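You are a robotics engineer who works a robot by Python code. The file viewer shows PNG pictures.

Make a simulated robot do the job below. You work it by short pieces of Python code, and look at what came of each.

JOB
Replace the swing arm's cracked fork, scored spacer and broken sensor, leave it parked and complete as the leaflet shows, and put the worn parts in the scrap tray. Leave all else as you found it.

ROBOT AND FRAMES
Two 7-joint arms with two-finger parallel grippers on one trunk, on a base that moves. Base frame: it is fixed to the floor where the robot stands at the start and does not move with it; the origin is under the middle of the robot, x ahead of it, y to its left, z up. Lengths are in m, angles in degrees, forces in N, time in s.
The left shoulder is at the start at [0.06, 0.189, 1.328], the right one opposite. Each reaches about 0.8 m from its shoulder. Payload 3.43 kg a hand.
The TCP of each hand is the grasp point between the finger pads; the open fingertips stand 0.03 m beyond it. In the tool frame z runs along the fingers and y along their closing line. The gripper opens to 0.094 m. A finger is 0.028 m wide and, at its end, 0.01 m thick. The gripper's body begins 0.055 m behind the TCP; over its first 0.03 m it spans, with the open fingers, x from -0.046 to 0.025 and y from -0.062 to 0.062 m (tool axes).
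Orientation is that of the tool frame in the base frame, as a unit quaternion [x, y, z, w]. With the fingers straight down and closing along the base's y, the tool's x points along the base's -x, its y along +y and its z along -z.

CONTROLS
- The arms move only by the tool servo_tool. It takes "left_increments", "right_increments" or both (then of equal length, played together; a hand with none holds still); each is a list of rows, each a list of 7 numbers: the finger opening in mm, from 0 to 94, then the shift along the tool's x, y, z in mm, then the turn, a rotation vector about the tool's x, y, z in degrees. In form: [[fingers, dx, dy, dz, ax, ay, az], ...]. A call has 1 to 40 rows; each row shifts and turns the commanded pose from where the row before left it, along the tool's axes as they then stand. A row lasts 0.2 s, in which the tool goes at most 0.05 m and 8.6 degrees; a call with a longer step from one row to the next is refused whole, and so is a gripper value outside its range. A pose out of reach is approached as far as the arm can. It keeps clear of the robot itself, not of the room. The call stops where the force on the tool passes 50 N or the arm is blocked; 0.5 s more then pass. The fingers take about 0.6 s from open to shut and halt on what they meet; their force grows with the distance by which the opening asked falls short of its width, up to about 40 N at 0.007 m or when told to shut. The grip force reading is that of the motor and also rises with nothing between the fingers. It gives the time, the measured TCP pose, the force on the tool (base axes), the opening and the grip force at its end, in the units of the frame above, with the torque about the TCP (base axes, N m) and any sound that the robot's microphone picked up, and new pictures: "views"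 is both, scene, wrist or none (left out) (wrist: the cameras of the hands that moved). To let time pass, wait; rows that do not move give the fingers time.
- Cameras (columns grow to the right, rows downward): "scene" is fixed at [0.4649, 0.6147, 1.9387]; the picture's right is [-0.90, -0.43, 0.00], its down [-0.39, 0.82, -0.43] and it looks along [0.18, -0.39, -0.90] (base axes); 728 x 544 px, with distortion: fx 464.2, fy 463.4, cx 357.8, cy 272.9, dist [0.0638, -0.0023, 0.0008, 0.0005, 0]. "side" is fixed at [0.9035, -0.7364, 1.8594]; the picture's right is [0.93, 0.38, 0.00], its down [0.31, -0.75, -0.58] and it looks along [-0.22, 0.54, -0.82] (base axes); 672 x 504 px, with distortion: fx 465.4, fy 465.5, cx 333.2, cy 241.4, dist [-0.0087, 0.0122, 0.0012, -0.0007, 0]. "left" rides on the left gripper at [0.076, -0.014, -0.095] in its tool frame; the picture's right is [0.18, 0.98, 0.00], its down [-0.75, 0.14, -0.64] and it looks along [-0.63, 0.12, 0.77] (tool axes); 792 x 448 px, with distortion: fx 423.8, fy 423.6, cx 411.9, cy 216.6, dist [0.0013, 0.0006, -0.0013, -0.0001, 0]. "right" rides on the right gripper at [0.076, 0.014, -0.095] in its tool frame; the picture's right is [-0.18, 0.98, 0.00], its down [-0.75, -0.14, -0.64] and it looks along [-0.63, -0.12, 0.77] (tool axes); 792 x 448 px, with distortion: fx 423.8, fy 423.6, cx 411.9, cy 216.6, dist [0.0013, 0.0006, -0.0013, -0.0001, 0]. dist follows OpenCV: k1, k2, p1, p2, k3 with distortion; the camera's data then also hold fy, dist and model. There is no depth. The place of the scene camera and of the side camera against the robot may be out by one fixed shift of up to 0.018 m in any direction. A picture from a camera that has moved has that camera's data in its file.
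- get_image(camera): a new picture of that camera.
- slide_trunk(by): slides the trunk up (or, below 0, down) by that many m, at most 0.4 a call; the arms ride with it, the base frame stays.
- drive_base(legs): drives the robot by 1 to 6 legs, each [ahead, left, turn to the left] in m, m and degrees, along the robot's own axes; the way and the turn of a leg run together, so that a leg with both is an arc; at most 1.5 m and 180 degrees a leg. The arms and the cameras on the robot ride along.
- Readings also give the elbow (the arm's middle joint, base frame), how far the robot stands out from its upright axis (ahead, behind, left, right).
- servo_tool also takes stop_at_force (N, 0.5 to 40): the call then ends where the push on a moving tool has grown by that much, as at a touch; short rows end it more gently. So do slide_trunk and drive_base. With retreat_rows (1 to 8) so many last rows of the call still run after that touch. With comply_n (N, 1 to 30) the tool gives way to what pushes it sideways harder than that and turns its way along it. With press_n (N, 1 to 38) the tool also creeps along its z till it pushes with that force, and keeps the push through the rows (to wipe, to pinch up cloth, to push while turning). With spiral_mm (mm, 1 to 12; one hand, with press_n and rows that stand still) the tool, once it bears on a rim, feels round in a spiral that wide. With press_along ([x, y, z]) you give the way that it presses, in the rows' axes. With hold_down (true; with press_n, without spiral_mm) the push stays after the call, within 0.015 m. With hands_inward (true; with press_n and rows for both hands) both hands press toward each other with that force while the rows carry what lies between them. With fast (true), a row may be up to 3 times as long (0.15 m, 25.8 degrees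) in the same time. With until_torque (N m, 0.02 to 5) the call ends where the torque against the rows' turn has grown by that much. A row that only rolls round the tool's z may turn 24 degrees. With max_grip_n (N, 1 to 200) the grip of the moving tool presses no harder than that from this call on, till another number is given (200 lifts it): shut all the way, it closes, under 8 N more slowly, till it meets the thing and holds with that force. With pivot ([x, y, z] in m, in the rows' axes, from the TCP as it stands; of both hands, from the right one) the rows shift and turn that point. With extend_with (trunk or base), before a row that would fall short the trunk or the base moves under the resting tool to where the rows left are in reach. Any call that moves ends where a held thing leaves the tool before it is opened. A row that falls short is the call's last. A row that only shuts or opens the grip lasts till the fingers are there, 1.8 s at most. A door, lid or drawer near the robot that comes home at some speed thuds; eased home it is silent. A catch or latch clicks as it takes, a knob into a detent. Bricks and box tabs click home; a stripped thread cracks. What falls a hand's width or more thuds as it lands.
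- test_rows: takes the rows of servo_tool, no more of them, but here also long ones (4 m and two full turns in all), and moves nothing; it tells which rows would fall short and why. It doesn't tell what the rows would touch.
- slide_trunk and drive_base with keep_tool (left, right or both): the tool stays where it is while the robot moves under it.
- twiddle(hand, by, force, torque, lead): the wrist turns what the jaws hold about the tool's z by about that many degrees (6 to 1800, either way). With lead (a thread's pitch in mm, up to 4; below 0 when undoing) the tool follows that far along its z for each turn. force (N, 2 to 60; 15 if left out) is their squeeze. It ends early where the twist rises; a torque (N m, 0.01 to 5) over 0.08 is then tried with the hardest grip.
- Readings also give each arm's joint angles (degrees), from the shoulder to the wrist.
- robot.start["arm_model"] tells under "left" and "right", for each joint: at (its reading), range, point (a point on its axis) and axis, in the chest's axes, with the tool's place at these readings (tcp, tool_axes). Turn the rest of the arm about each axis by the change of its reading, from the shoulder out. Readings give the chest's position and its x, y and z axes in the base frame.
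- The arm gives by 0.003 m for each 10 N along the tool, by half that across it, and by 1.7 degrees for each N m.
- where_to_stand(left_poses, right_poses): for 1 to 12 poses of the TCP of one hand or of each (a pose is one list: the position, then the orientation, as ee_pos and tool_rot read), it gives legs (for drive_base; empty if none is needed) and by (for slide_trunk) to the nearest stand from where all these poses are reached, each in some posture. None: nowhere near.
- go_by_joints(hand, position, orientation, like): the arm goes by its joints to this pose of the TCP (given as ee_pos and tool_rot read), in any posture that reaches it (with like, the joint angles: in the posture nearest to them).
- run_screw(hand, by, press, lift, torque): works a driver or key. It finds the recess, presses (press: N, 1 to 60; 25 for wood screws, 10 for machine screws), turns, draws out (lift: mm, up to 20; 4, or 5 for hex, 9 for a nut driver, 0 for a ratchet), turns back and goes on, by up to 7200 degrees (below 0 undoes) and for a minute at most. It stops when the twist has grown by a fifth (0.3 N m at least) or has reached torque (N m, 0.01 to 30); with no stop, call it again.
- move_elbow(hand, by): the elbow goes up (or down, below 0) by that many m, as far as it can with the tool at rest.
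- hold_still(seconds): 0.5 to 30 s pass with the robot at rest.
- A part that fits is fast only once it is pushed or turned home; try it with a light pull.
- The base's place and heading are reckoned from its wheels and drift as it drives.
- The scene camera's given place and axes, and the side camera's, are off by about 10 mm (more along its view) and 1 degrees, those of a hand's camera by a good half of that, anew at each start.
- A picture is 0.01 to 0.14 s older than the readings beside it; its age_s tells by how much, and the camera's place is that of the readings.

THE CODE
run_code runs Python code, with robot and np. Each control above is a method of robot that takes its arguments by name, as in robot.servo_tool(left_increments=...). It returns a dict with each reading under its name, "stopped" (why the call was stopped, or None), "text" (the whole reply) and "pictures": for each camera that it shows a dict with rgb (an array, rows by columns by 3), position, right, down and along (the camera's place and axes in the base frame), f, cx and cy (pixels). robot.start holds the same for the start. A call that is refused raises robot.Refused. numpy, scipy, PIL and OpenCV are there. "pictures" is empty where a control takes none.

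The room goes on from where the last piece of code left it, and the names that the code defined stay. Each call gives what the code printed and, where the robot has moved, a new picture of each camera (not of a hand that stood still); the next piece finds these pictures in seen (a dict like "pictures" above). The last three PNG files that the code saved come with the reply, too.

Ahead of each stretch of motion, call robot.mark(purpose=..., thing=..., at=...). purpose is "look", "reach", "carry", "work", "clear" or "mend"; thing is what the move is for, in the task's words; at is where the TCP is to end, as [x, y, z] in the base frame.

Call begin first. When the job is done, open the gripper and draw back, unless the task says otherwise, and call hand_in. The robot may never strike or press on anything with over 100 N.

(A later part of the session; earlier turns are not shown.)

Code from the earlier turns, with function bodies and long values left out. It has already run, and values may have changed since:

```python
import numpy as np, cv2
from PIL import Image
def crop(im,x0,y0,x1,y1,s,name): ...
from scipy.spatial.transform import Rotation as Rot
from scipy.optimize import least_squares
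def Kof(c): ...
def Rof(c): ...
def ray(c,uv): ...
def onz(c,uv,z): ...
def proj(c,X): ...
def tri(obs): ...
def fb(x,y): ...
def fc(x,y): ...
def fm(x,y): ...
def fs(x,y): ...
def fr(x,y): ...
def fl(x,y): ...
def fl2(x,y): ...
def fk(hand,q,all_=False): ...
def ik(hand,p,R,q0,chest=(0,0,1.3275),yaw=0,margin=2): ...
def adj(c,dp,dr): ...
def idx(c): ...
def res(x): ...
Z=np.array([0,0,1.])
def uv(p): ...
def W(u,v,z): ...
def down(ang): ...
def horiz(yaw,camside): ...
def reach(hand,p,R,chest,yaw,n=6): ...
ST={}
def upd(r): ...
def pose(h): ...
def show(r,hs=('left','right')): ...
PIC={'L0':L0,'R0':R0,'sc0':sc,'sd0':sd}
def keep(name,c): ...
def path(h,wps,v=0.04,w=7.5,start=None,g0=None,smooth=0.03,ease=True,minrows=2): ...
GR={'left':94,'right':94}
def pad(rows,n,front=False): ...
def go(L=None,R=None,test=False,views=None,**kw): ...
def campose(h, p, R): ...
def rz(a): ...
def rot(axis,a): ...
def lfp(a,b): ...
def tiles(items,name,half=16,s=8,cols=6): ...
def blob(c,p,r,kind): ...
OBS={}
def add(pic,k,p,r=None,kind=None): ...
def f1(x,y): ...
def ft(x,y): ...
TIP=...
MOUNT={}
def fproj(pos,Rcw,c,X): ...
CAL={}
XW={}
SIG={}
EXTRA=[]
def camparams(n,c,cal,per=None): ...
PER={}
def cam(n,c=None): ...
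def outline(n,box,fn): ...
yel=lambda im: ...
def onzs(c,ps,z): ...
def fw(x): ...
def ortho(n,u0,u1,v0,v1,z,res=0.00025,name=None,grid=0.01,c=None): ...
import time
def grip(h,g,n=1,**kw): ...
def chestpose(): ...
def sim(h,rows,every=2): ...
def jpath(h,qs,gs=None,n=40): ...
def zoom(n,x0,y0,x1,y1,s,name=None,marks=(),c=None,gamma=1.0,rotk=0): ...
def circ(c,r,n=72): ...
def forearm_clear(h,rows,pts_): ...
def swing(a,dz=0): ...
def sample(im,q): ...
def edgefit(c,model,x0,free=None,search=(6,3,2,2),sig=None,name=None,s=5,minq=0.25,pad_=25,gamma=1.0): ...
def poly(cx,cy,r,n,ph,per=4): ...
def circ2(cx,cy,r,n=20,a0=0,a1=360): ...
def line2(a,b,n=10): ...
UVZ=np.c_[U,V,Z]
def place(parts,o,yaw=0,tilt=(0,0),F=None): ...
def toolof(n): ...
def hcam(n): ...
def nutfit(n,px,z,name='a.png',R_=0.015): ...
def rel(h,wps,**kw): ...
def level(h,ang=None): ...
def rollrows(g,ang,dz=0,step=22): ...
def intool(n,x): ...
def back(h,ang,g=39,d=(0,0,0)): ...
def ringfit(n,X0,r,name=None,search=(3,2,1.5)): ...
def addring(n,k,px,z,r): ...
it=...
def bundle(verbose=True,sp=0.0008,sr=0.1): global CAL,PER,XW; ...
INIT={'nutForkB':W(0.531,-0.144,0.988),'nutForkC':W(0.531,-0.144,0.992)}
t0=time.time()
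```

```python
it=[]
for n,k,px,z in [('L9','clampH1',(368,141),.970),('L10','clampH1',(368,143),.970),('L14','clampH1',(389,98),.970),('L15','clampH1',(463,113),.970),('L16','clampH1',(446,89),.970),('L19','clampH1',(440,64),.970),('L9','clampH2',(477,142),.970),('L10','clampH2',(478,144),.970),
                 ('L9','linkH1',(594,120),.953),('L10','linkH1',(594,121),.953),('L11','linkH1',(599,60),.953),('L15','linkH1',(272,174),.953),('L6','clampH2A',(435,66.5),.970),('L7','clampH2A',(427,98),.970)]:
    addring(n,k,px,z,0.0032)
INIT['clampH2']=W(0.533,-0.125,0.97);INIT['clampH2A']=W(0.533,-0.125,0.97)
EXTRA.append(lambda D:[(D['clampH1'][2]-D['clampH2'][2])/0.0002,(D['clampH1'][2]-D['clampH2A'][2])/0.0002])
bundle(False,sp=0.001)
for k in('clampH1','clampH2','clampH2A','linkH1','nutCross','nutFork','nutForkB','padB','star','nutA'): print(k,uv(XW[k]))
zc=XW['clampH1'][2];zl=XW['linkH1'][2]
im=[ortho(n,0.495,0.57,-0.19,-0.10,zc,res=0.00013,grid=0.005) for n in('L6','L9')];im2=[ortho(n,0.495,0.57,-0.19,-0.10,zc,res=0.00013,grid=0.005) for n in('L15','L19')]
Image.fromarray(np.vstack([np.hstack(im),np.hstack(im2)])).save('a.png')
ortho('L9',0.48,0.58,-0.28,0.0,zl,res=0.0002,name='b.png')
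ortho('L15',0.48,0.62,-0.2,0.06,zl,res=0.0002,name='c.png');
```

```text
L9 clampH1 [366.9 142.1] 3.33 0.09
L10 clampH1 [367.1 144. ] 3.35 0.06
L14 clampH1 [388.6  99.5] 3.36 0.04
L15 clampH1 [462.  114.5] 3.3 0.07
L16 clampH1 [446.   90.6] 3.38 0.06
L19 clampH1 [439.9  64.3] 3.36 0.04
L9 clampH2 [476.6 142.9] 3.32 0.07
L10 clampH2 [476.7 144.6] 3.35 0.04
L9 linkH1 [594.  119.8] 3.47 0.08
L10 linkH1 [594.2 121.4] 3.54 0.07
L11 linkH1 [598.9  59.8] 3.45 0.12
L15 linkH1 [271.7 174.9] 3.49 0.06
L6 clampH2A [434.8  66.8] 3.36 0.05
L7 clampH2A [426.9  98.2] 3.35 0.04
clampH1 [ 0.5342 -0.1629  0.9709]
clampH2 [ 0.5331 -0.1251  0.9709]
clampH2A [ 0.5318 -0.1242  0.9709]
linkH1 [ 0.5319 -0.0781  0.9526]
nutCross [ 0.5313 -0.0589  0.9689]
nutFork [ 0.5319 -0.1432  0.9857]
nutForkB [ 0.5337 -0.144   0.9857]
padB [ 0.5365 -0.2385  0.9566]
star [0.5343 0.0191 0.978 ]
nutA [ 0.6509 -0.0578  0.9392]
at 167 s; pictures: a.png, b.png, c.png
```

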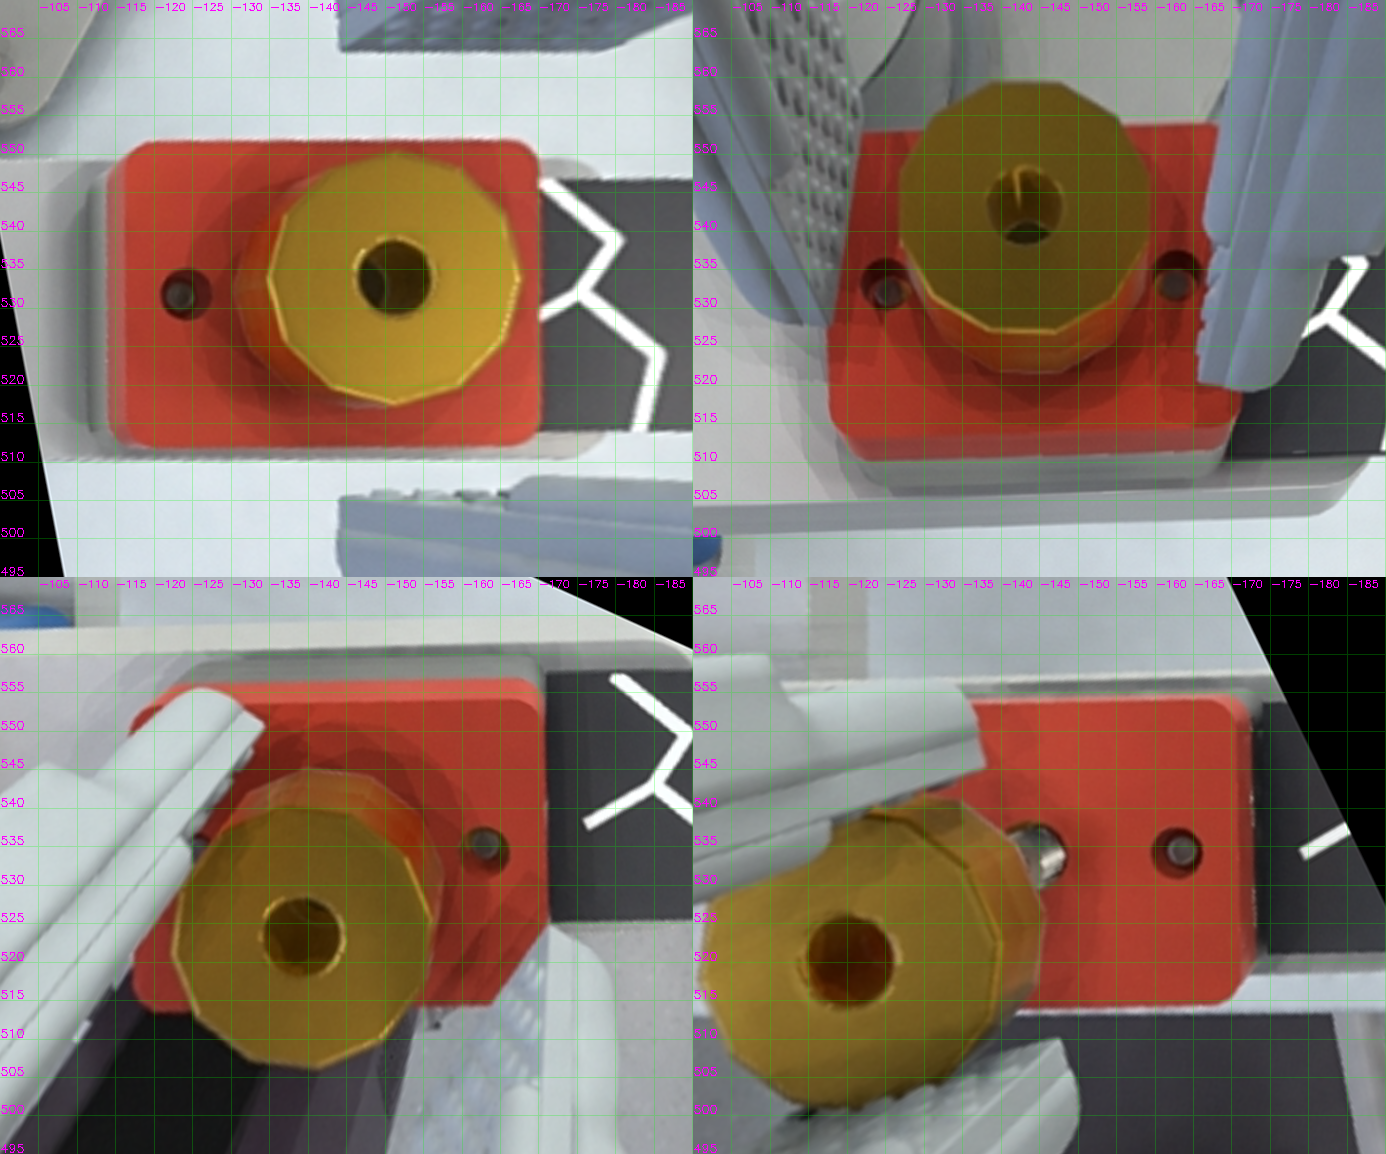

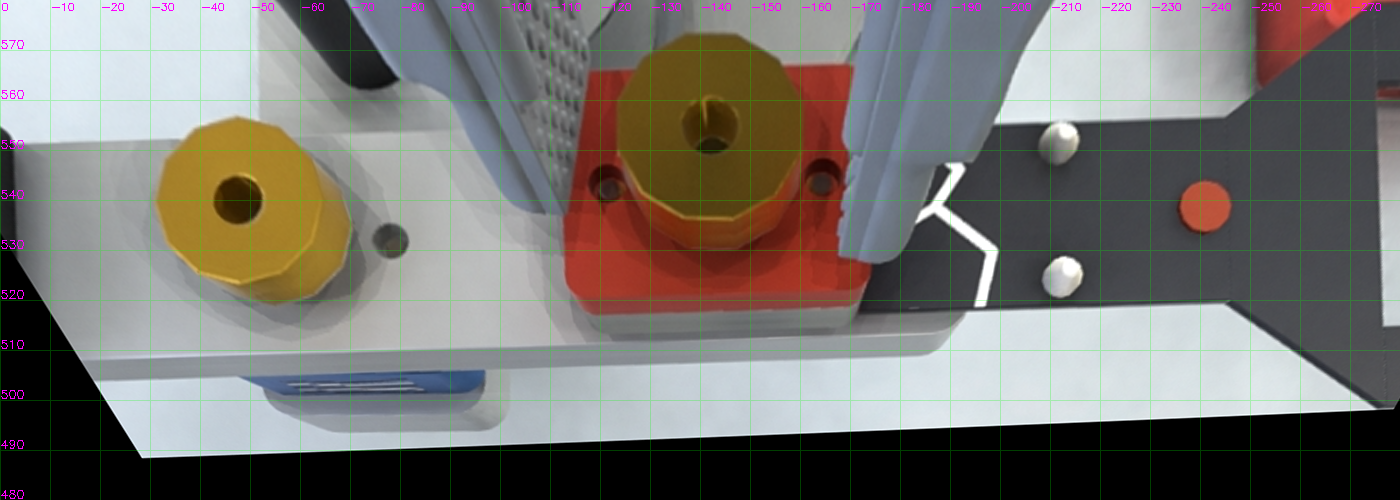

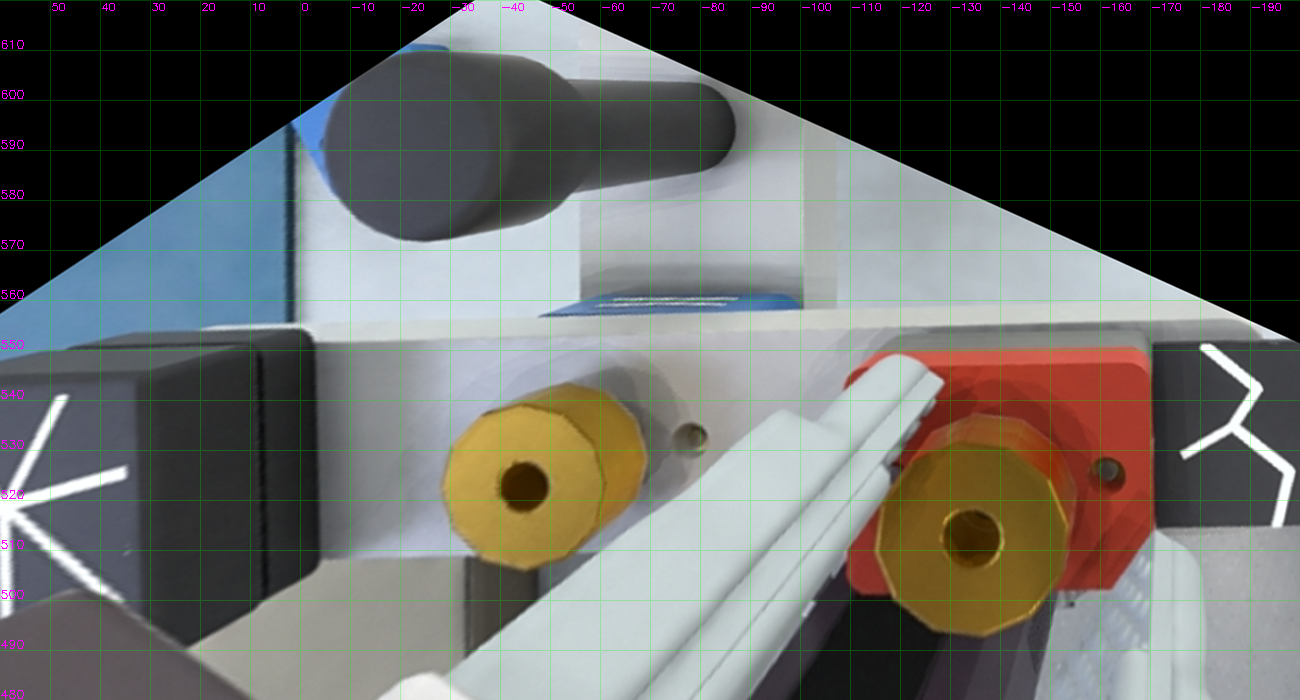

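```python
EST={h:pose(h) for h in('left','right')}
def integ(p,R,rows):
    for w in rows: p=p+R@np.array(w[1:4])/1000;R=R@Rot.from_rotvec(np.radians(w[4:])).as_matrix()
    return p,R
_path0=path
def path(h,wps,start=None,**kw): return _path0(h,wps,start=EST[h] if start is None else start,**kw)
_go0=go
def go(L=None,R=None,test=False,**kw):
    r=_go0(L=L,R=R,test=test,**kw)
    if not test:
        for h,rows in(('left',L),('right',R)):
            if not rows: continue
            pm,Rm=pose(h);pp,Rp_=integ(*EST[h],rows)
            dr=Rot.from_matrix(Rp_.T@Rm).as_rotvec()
            soft=r['stopped'] or any(k in kw for k in('press_n','comply_n'))
            EST[h]=(pm if soft or np.linalg.norm(pm-pp)>0.004 else pp+(pm-pp)*0.4, Rm if np.degrees(np.linalg.norm(dr))>1.2 else Rp_@Rot.from_rotvec(dr*0.3).as_matrix())
    return r
def snap(h,r=None):
    n=h[0].upper();i=1+max(int(''.join(c for c in k[1:] if c.isdigit())) for k in PIC if k[0]==n);n=n+str(i)
    keep(n,robot.get_image(camera=h)['pictures'][h]);WID[n]=ST[h+'_grip_width'];return n
WID={}
def tcam(n):
    """the hand camera in the tool frame"""
    t,M=MOUNT[n[0]];e=CAL[n[0]];d=dict(PIC[n]);d['position']=t+M@e[:3];d['right'],d['down'],d['along']=Rot.from_rotvec(e[3:]).as_matrix()@M.T;return d
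def hitbox(o,Xs,lo,hi):
    d=Xs-o
    with np.errstate(divide='ignore',invalid='ignore'): a=(np.array(lo)-o)/d;b=(np.array(hi)-o)/d
    t0=np.minimum(a,b).max(1);t1=np.maximum(a,b).min(1);return (t0<t1)&(t0<0.995)&(t1>0)
def fingervis(n,Xt):
    o=tcam(n)['position'];w=WID[n]/2;hid=np.zeros(len(Xt),bool)
    for s in(1,-1):
        for y0,y1,z0,z1 in((w+.0002,w+.014,0.0,.0305),(w-.002,w+.014,-.06,.004),(w,w+.022,-.06,.012)):
            hid|=hitbox(o,Xt,[-.0155,min(s*y0,s*y1),z0],[.0155,max(s*y0,s*y1),z1])
    q=proj(tcam(n),Xt);line=(292+(q[:,0]-125)*0.109) if n[0]=='L' else (348-(q[:,0]-95)*0.12)
    return ~hid&(q[:,1]<line-3)
def rrect(a,b,rc,n=12):
    a/=2;b/=2;ps=[line2((-a+rc,-b),(a-rc,-b),n),line2((a,-b+rc),(a,b-rc),n),line2((a-rc,b),(-a+rc,b),n),line2((-a,b-rc),(-a,-b+rc),n)]
    if rc>0.002: ps+=[circ2(sx*(a-rc),sy*(b-rc),rc,3,a0+20,a0+95) for sx,sy,a0 in((1,1,0),(-1,1,90),(-1,-1,180),(1,-1,270))]
    return [(p,0) for p in ps]
def fit(n,parts,x0,free=(0,1,2,3),search=(6,3,2,1.5),name='a.png',boxes=(),sig=None,gamma=0.8,quiet=False,s=5):
    """pose (u,v,z,yaw,tiltu,tiltv) of a part, in the world as this picture's own camera data give it"""
    c=hcam(n);p,R=toolof(n);x0=np.r_[x0,np.zeros(6-len(x0))]
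    Xs,T=place(parts,x0[:3],x0[3],x0[4:6]);Xt=(Xs-p)@R;vis=fingervis(n,Xt)
    for lo,hi in boxes: vis&=~hitbox(tcam(n)['position'],Xt,lo,hi)
    m=lambda x:tuple(a[vis] for a in place(parts,x[:3],x[3],x[4:6]))
    x,e=edgefit(c,m,x0,free=list(free),search=search,name=name,sig=sig,gamma=gamma,s=s)
    t=R.T@(W(*x[:3])-p)*1000;ax_=R.T@UVZ@(Rot.from_rotvec([*np.radians(x[4:6]),0]).as_matrix()@rz(x[3]))[:,0]
    yawt=np.degrees(np.arctan2(ax_[1],ax_[0]))
    if not quiet: print(n,'world',np.round(x[:3],4),np.round(x[3:],2),'| tool',np.round(t,2),'yaw',round(yawt,2),'res',round(e,2),'n',vis.sum())
    return x,t,yawt
def holes(r1=0.00335,r0=0.0043): return [(circ2(-.019,0,r1,14),0),(circ2(.019,0,r1,14),0)]+([(circ2(0,0,r0,16),0)] if r0 else [])
CLAMP=rrect(.054,.040,.005)+holes(r0=0)
p,R=EST['left']
tg=W(0.5335,-0.144,1.013)
rows=[[40,0,0,0,0,0,0]]+path('left',[(p+Z*0.05,None,42),(W(0.55,0.14,1.045),down(140),52),(tg+W(0,0.02,0.028),down(91.6),52),(tg,None,52)],g0=40,v=0.042,w=7.8,smooth=0.03)
t=go(L=rows,test=True)
robot.mark(purpose='reach',thing='clamp plate',at=(tg-Z*0.017).tolist())
r=go(L=rows);n=snap('left');xc,t,yw=fit(n,CLAMP,[0.5335,-0.144,0.9709,91.6])
```

```text
19 rows: every row is in reach
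t 170.9 stopped: None
  left uvz [ 0.5363 -0.1429  1.0135] x [-0.031  1.    -0.002] z [-0.001 -0.002 -1.   ] F [-0.1, 0.2, 0.1] T [-0.01, -0.01, -0.01] w 0.0524 gf 0.0 q [-66.0, 70.5, 12.9, 46.0, 0.1, 50.3, -33.6]
  | left joints allow a turn about the tool's z of: [140.0, -200.0]
L21 world [ 0.5338 -0.144   0.9709] [91.21  0.    0.  ] | tool [-1.94 -2.37 43.64] yaw 0.35 res 0.18 n 88
at 171 s; pictures: scene, left, side, a.png
```

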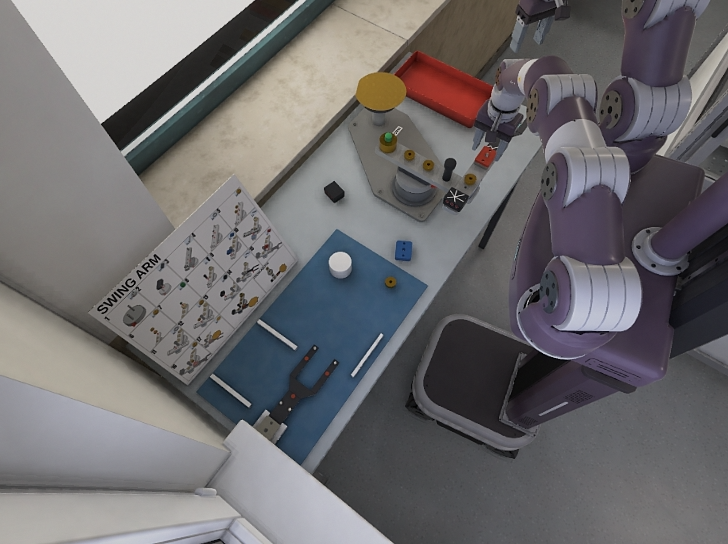

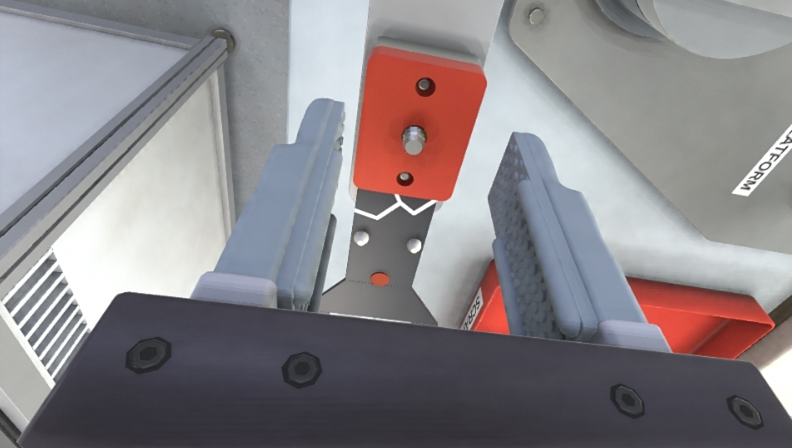

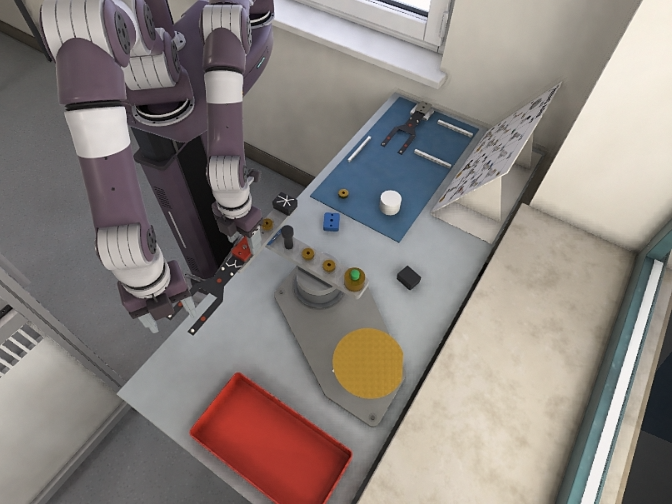

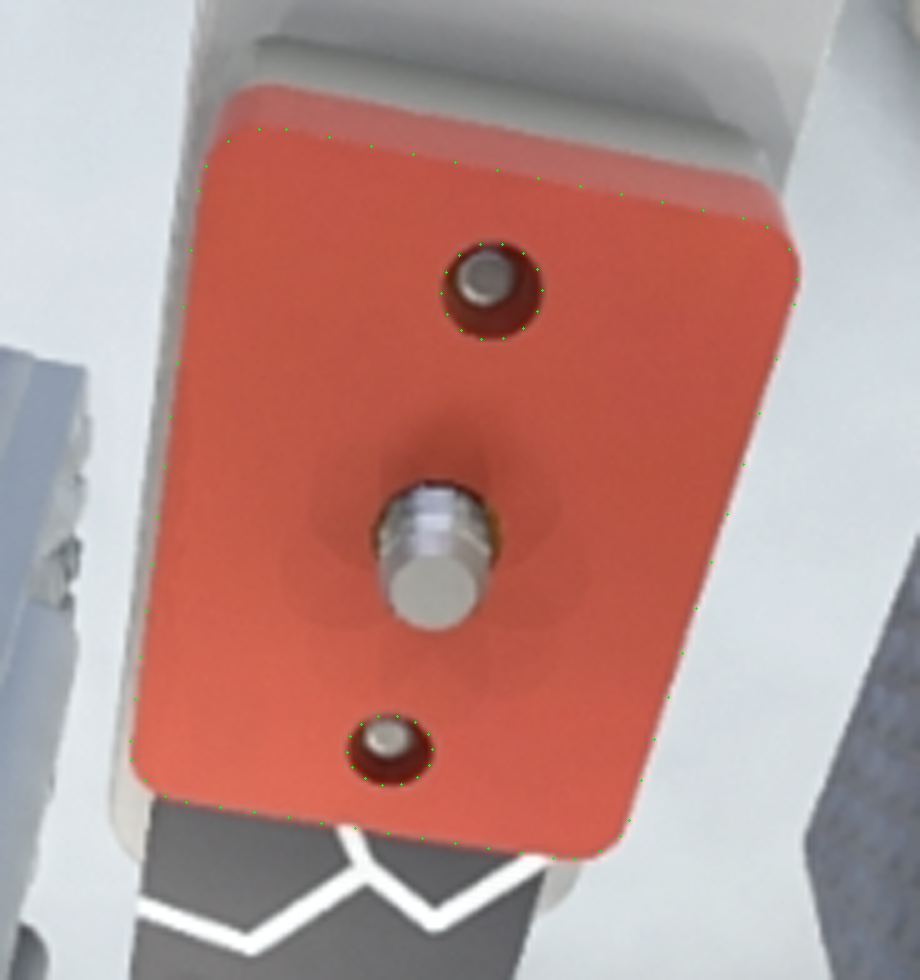

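```python
def to(h,t,yaw,goal,g,gyaw=0,v=0.012,first=0.5,**kw):
    """move so that a part now at t (tool mm) with yaw comes to goal"""
    a=yaw-gyaw;d=np.array(t)-rz(a)@np.array(goal,float)
    rows=rel(h,[(d[0],d[1],d[2]*first,a,g),(d[0],d[1],d[2],a,g)],v=v,smooth=0.002)
    return go(**{('L' if h=='left' else 'R'):rows},**kw)
r=to('left',t,yw,(0,-0.3,24.8),47);n=snap('left');xc,t,yw=fit(n,CLAMP,xc)
```

```text
t 172.1 stopped: None
  left uvz [ 0.531  -0.1464  0.9965] x [-0.031  1.    -0.   ] z [-0.003 -0.    -1.   ] F [-0.1, -0.1, 1.4] T [0.01, 0.01, 0.03] w 0.0472 gf 0.1 q [-66.7, 74.3, 12.1, 43.3, 0.2, 50.2, -32.9]
  | left joints allow a turn about the tool's z of: [140.0, -200.0]
L22 world [ 0.5337 -0.1435  0.9707] [91.2  0.   0. ] | tool [ 3.28  2.84 25.16] yaw 0.35 res 0.13 n 88
at 172 s; pictures: scene, left, side, a.png
```

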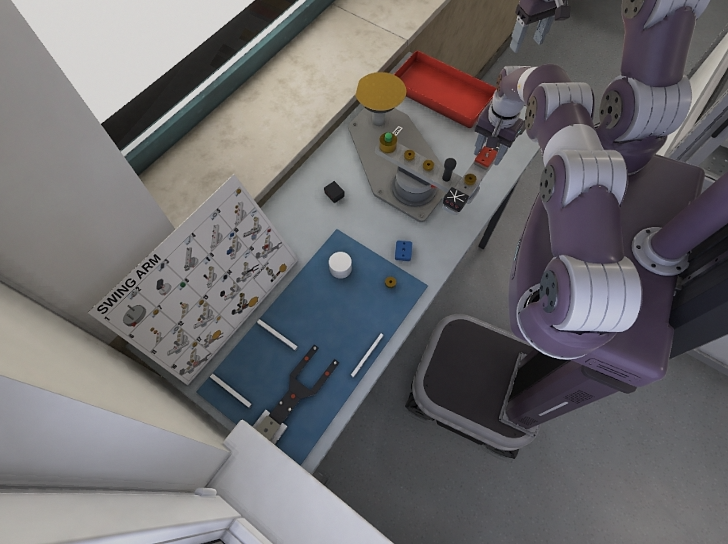

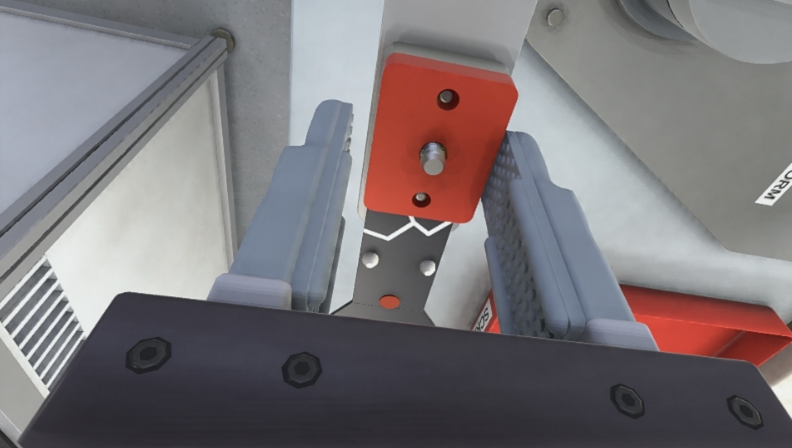

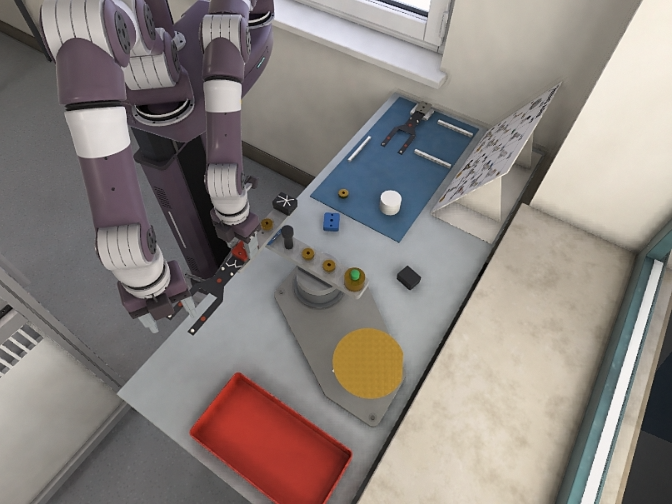

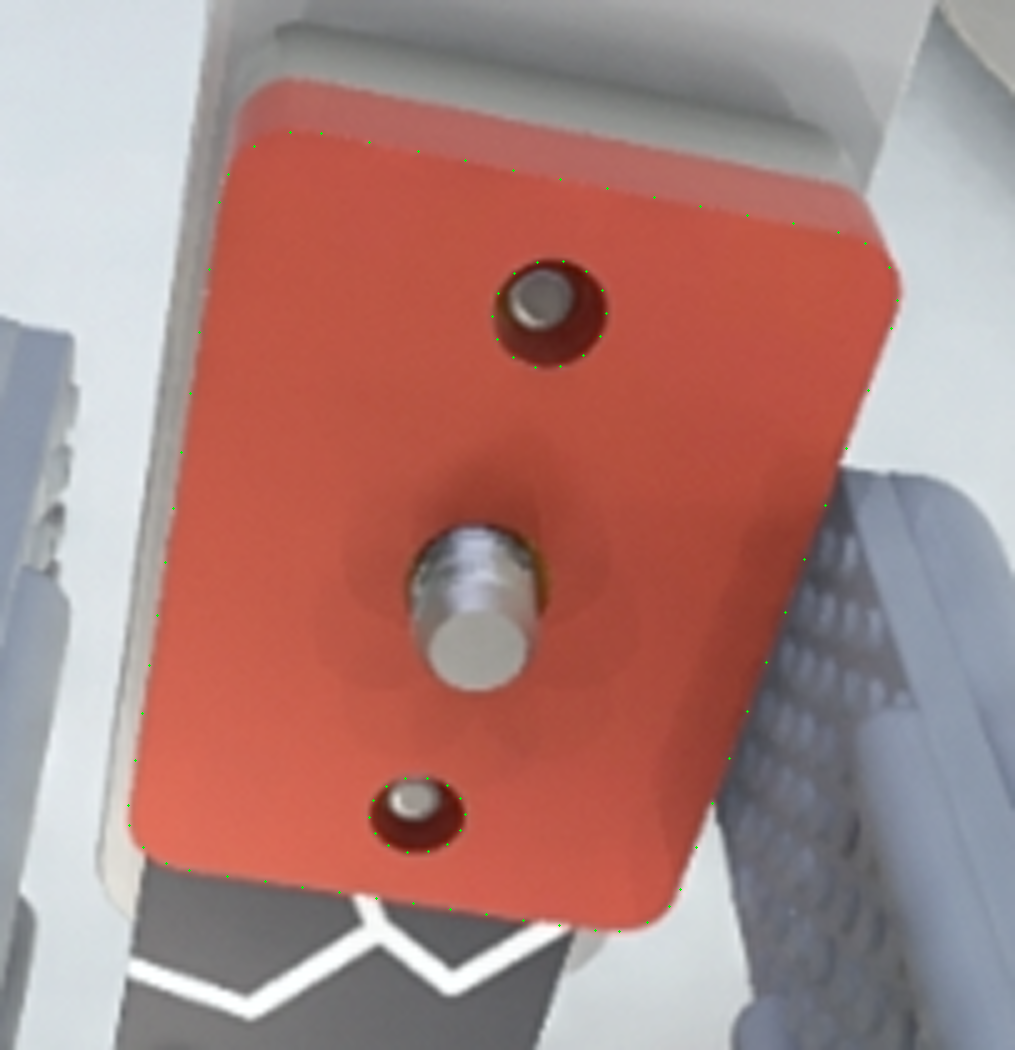

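```python
def still(g,n=2): return [[g,0,0,0,0,0,0]]*n
def to(h,t,yaw,goal,g,gyaw=0,v=0.012,first=0.5,hold=2,**kw):
    a=yaw-gyaw;d=np.array(t)-rz(a)@np.array(goal,float)
    rows=rel(h,[(d[0],d[1],d[2]*first,a,g),(d[0],d[1],d[2],a,g)],v=v,smooth=0.002)+still(g,hold)
    return go(**{('L' if h=='left' else 'R'):rows},**kw)
r=to('left',t,yw,(0,-0.3,24.8),47);n=snap('left');xc,t,yw=fit(n,CLAMP,xc,name=None)
if abs(t[1])<1.5 and abs(t[2]-24.8)<0.8:
    r=grip('left',0,max_grip_n=25);n=snap('left');xc,t,yw=fit(n,CLAMP,xc);CLAMP_T=(t,yw);CLAMP_POSE=EST['left']
```

```text
t 173.1 stopped: None
  left uvz [ 0.5342 -0.143   0.9954] x [-0.022  1.    -0.007] z [ 0.002 -0.007 -1.   ] F [0.4, 0.7, -0.9] T [0.01, 0.0, -0.02] w 0.0472 gf 0.1 q [-66.1, 73.2, 13.0, 44.5, 0.2, 48.8, -34.0]
  | left joints allow a turn about the tool's z of: [130.0, -200.0]
L23 world [ 0.5345 -0.1443  0.9703] [91.32  0.    0.  ] | tool [-0.84 -1.03 24.72] yaw -0.12 res 0.14 n 88
t 173.9 stopped: None
  left uvz [ 0.5342 -0.142   0.9957] x [-0.02  1.    0.  ] z [ 0.006  0.001 -1.   ] F [-2.0, 0.9, 1.2] T [-0.04, 0.06, -0.01] w 0.0391 gf 22.1 q [-66.3, 73.7, 12.6, 44.0, -0.2, 49.6, -33.4]
  | left joints allow a turn about the tool's z of: [130.0, -200.0]
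L24 world [ 0.534  -0.1437  0.9703] [91.38  0.    0.  ] | tool [-1.29 -0.14 24.98] yaw -0.18 res 0.18 n 71
at 174 s; pictures: scene, left, side, a.png
```

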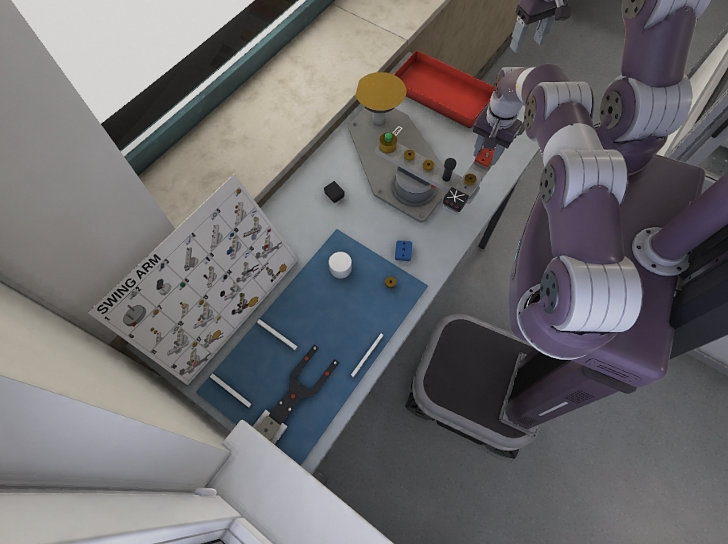

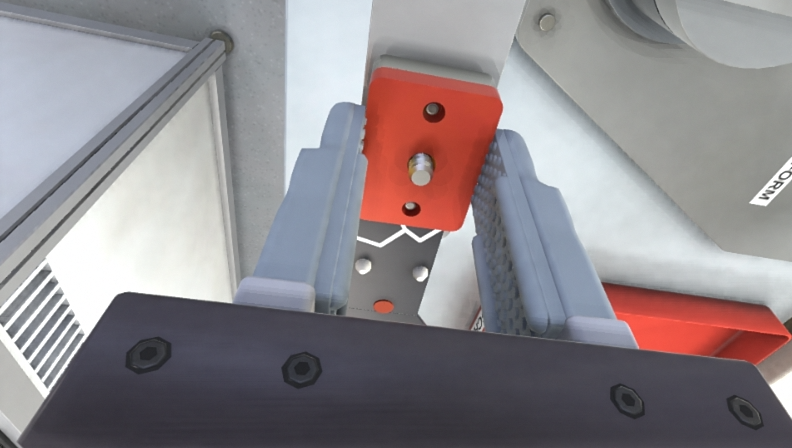

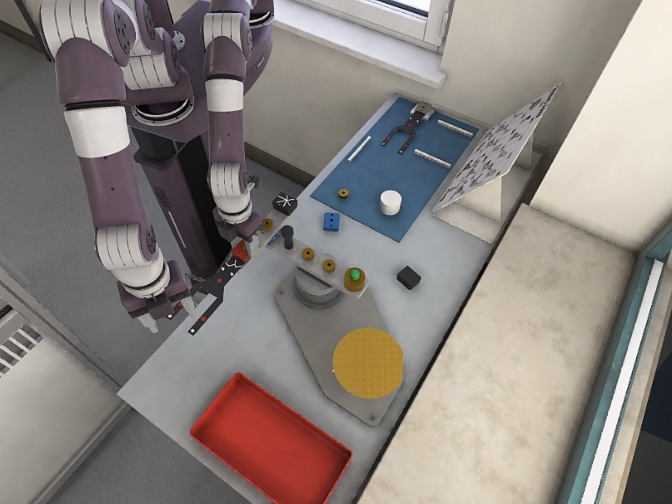

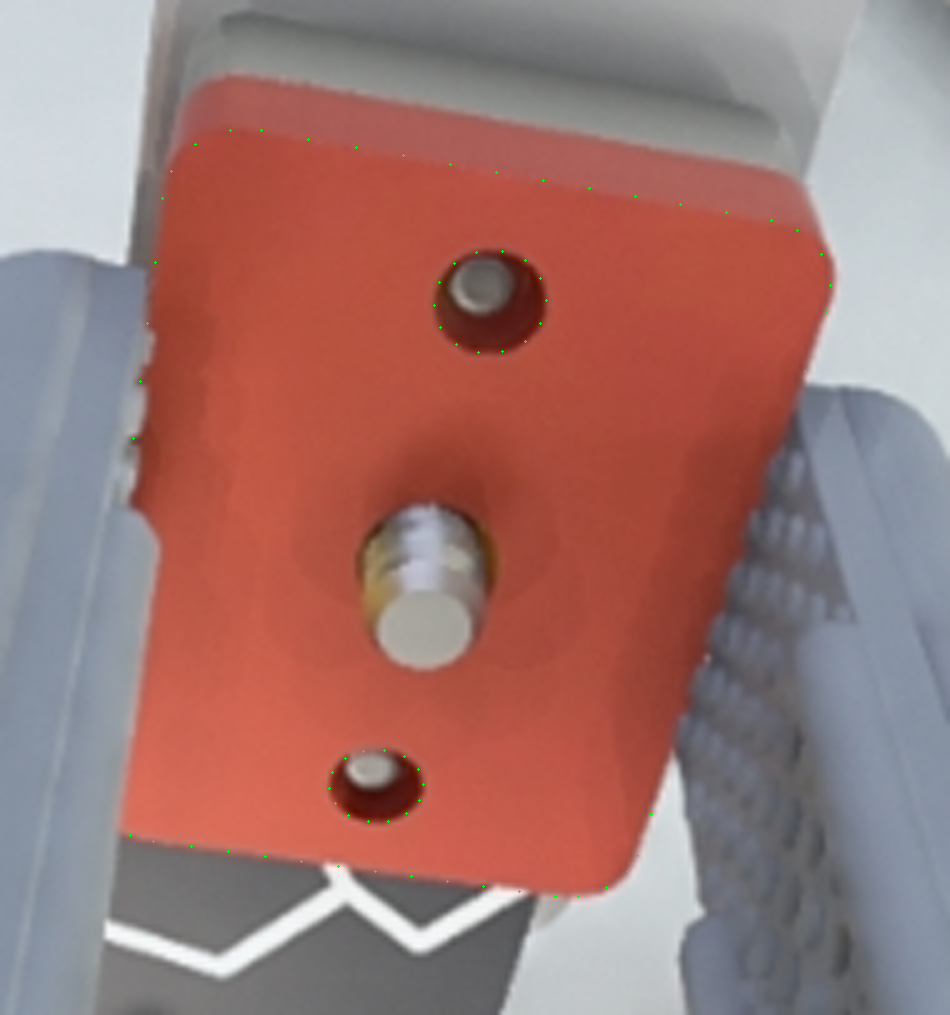

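```python
CP=W(0.60,0.33,0.8355)
robot.mark(purpose='carry',thing='clamp plate',at=CP.tolist())
r=go(L=[[0,0,0,-d,0,0,0] for d in(2,4,5,5,5,5,4)],stop_at_force=10);n=snap('left');xc2,t,yw=fit(n,CLAMP,[xc[0],xc[1],xc[2]+0.03,xc[3]])
```

```text
t 176.1 stopped: stopped in row 7 (left hand): the held thing left the tool; the commanded pose is now the measured one
  left uvz [ 0.5333 -0.1444  1.0257] x [-0.02  1.    0.  ] z [ 0.003  0.    -1.   ] F [-0.5, 0.6, 0.4] T [-0.01, -0.05, 0.02] w 0.0024 gf 0.2 q [-66.3, 69.0, 13.0, 46.8, -0.2, 51.0, -33.5]
  | left joints allow a turn about the tool's z of: [130.0, -200.0]
  | stopped in row 7 (left hand): the held thing left the tool; the commanded pose is now the measured one
L25 world [ 0.5334 -0.1419  1.0043] [90.57  0.    0.  ] | tool [ 1.45 -1.55 20.76] yaw 0.54 res 0.65 n 40
at 176 s; pictures: scene, left, side, a.png
```

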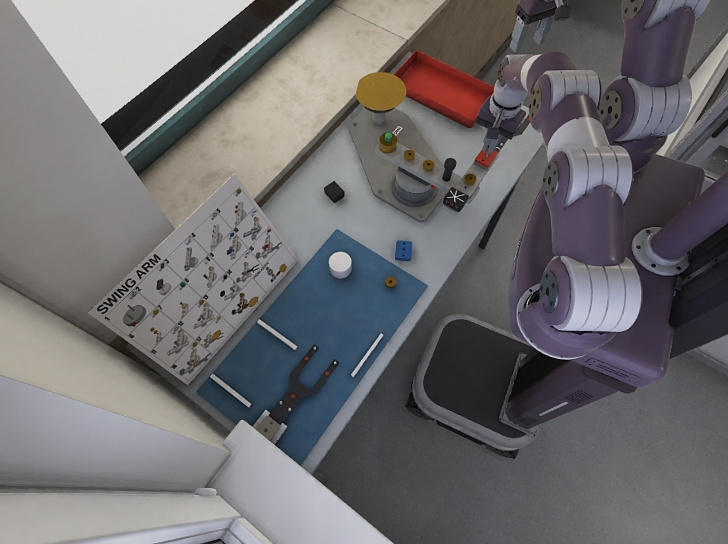

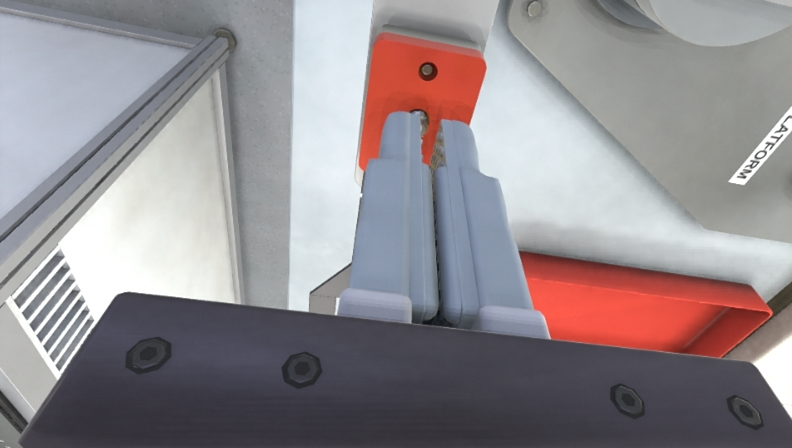

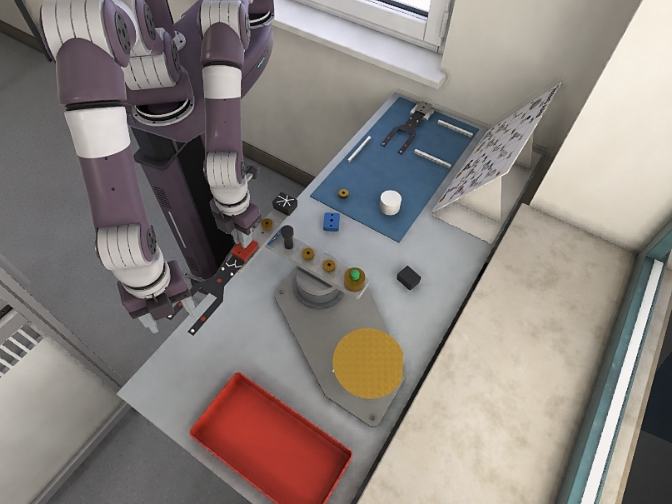

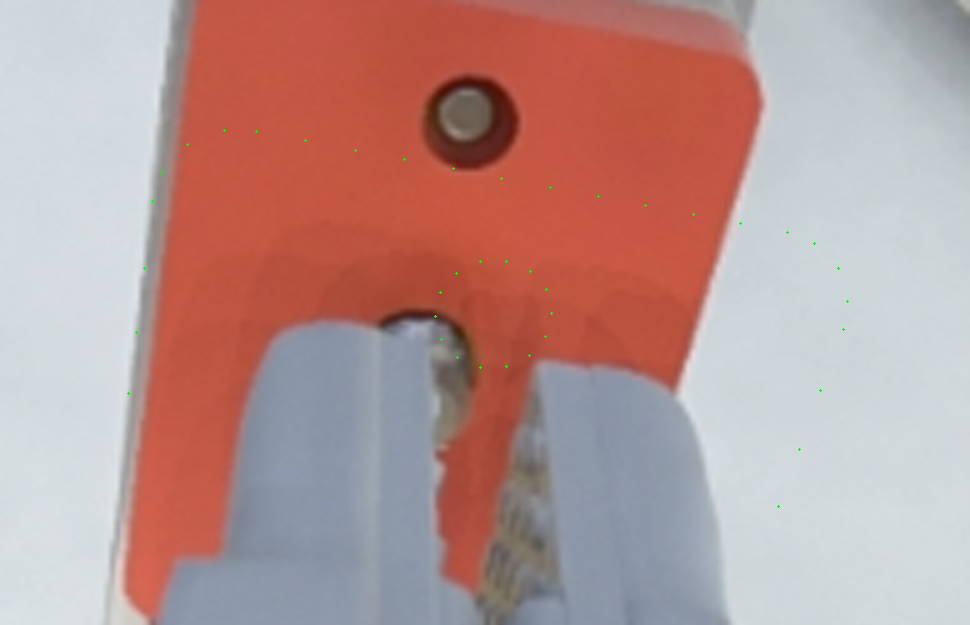

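```python
GR['left']=2.4;EST['left']=(pose('left')[0],EST['left'][1])
xc,t,yw=fit(n,CLAMP,xc,name=None)
robot.mark(purpose='mend',thing='clamp plate',at=W(0.534,-0.144,0.9945).tolist())
d=t-np.array([0,-0.2,24.3])
rows=[[30,0,0,2,0,0,0],[50,d[0],d[1],4,0,0,0]]+rel('left',[(0,0,d[2]-6,yw,47)],g0=50,v=0.009)+still(47)
r=go(L=rows,max_grip_n=200);n=snap('left');xc,t,yw=fit(n,CLAMP,xc)
```

```text
L25 world [ 0.5337 -0.144   0.9705] [91.05  0.    0.  ] | tool [-0.75 -1.34 54.5 ] yaw 0.07 res 0.06 n 45
t 178.1 stopped: None
  left uvz [ 0.5328 -0.146   0.9961] x [-0.02   1.    -0.001] z [ 0.002 -0.001 -1.   ] F [0.3, 0.4, 0.1] T [0.01, 0.0, 0.0] w 0.0476 gf 0.0 q [-66.6, 73.9, 12.4, 43.7, -0.1, 49.6, -33.3]
  | left joints allow a turn about the tool's z of: [140.0, -200.0]
L26 world [ 0.5342 -0.1432  0.9698] [91.04  0.    0.  ] | tool [ 1.64  0.58 24.74] yaw 0.08 res 0.12 n 88
at 178 s; pictures: scene, left, side, a.png
```

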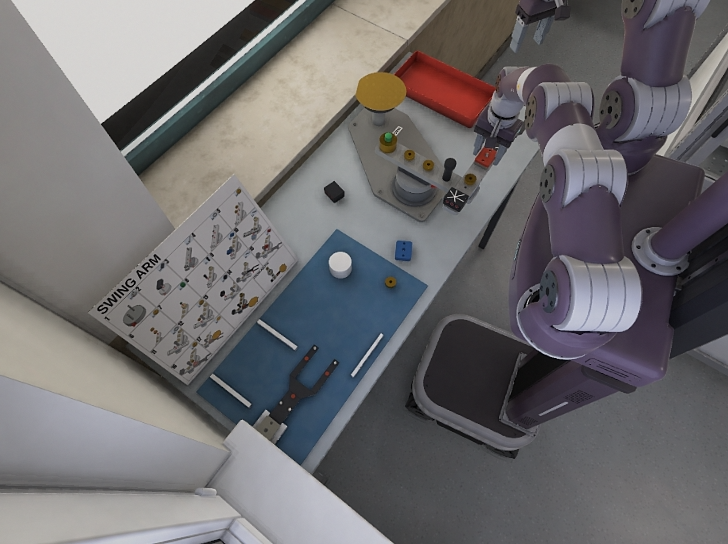

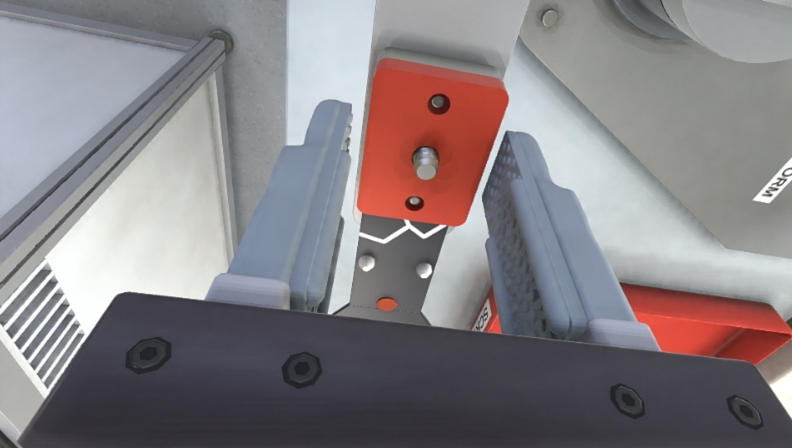

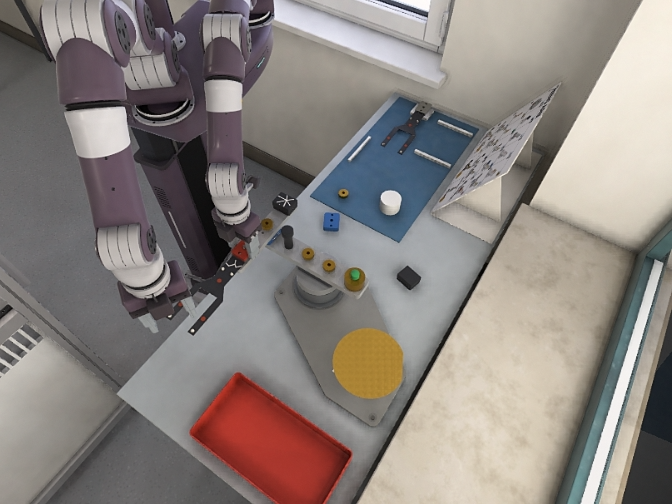

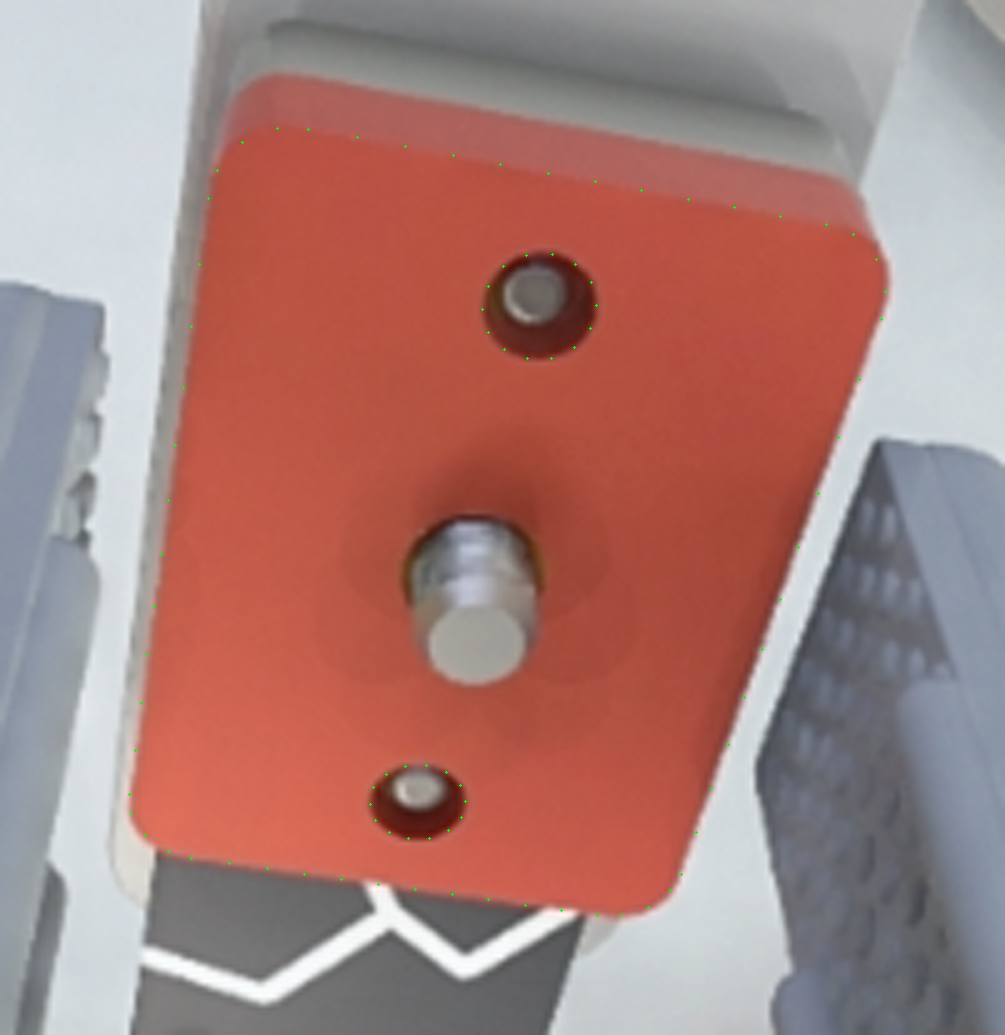

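```python
r=go(L=[[45,0.5,0.6,0.7,0,0,0],[0,0,0,0,0,0,0]],max_grip_n=200);n=snap('left');xc,t,yw=fit(n,CLAMP,xc,name=None)
r=go(L=[[0,0,0,-1.3,0,0,0]]*3+still(0),stop_at_force=15);print(r.get('left_mean force'));n=snap('left');xc2,t,yw=fit(n,CLAMP,xc+[0,0,.003,0,0,0],free=range(6))
```

```text
t 179.1 stopped: None
  left uvz [ 0.5328 -0.1442  0.9946] x [-0.02  1.    0.  ] z [ 0.  0. -1.] F [-1.1, -1.5, -0.1] T [-0.02, -0.01, 0.02] w 0.0389 gf 39.9 q [-66.4, 74.1, 12.4, 43.6, 0.0, 49.8, -33.6]
  | left joints allow a turn about the tool's z of: [130.0, -200.0]
L27 world [ 0.5336 -0.1433  0.97  ] [90.93  0.    0.  ] | tool [ 1.1  -0.18 23.83] yaw 0.18 res 0.11 n 70
t 180.3 stopped: None
  left uvz [ 0.5324 -0.1435  0.9972] x [-0.022  1.     0.   ] z [ 0.  0. -1.] F [-1.2, -1.6, -1.4] T [-0.04, 0.03, 0.01] w 0.0389 gf 40.4 q [-66.3, 73.5, 12.5, 44.0, 0.0, 49.8, -33.6]
  | left joints allow a turn about the tool's z of: [130.0, -200.0]
[-0.93, -1.62, -0.72]
L28 world [ 0.5351 -0.1416  0.9735] [91.09 -0.05  0.28] | tool [ 1.04 -0.16 23.91] yaw 0.16 res 0.09 n 75
at 180 s; pictures: scene, left, side, a.png
```

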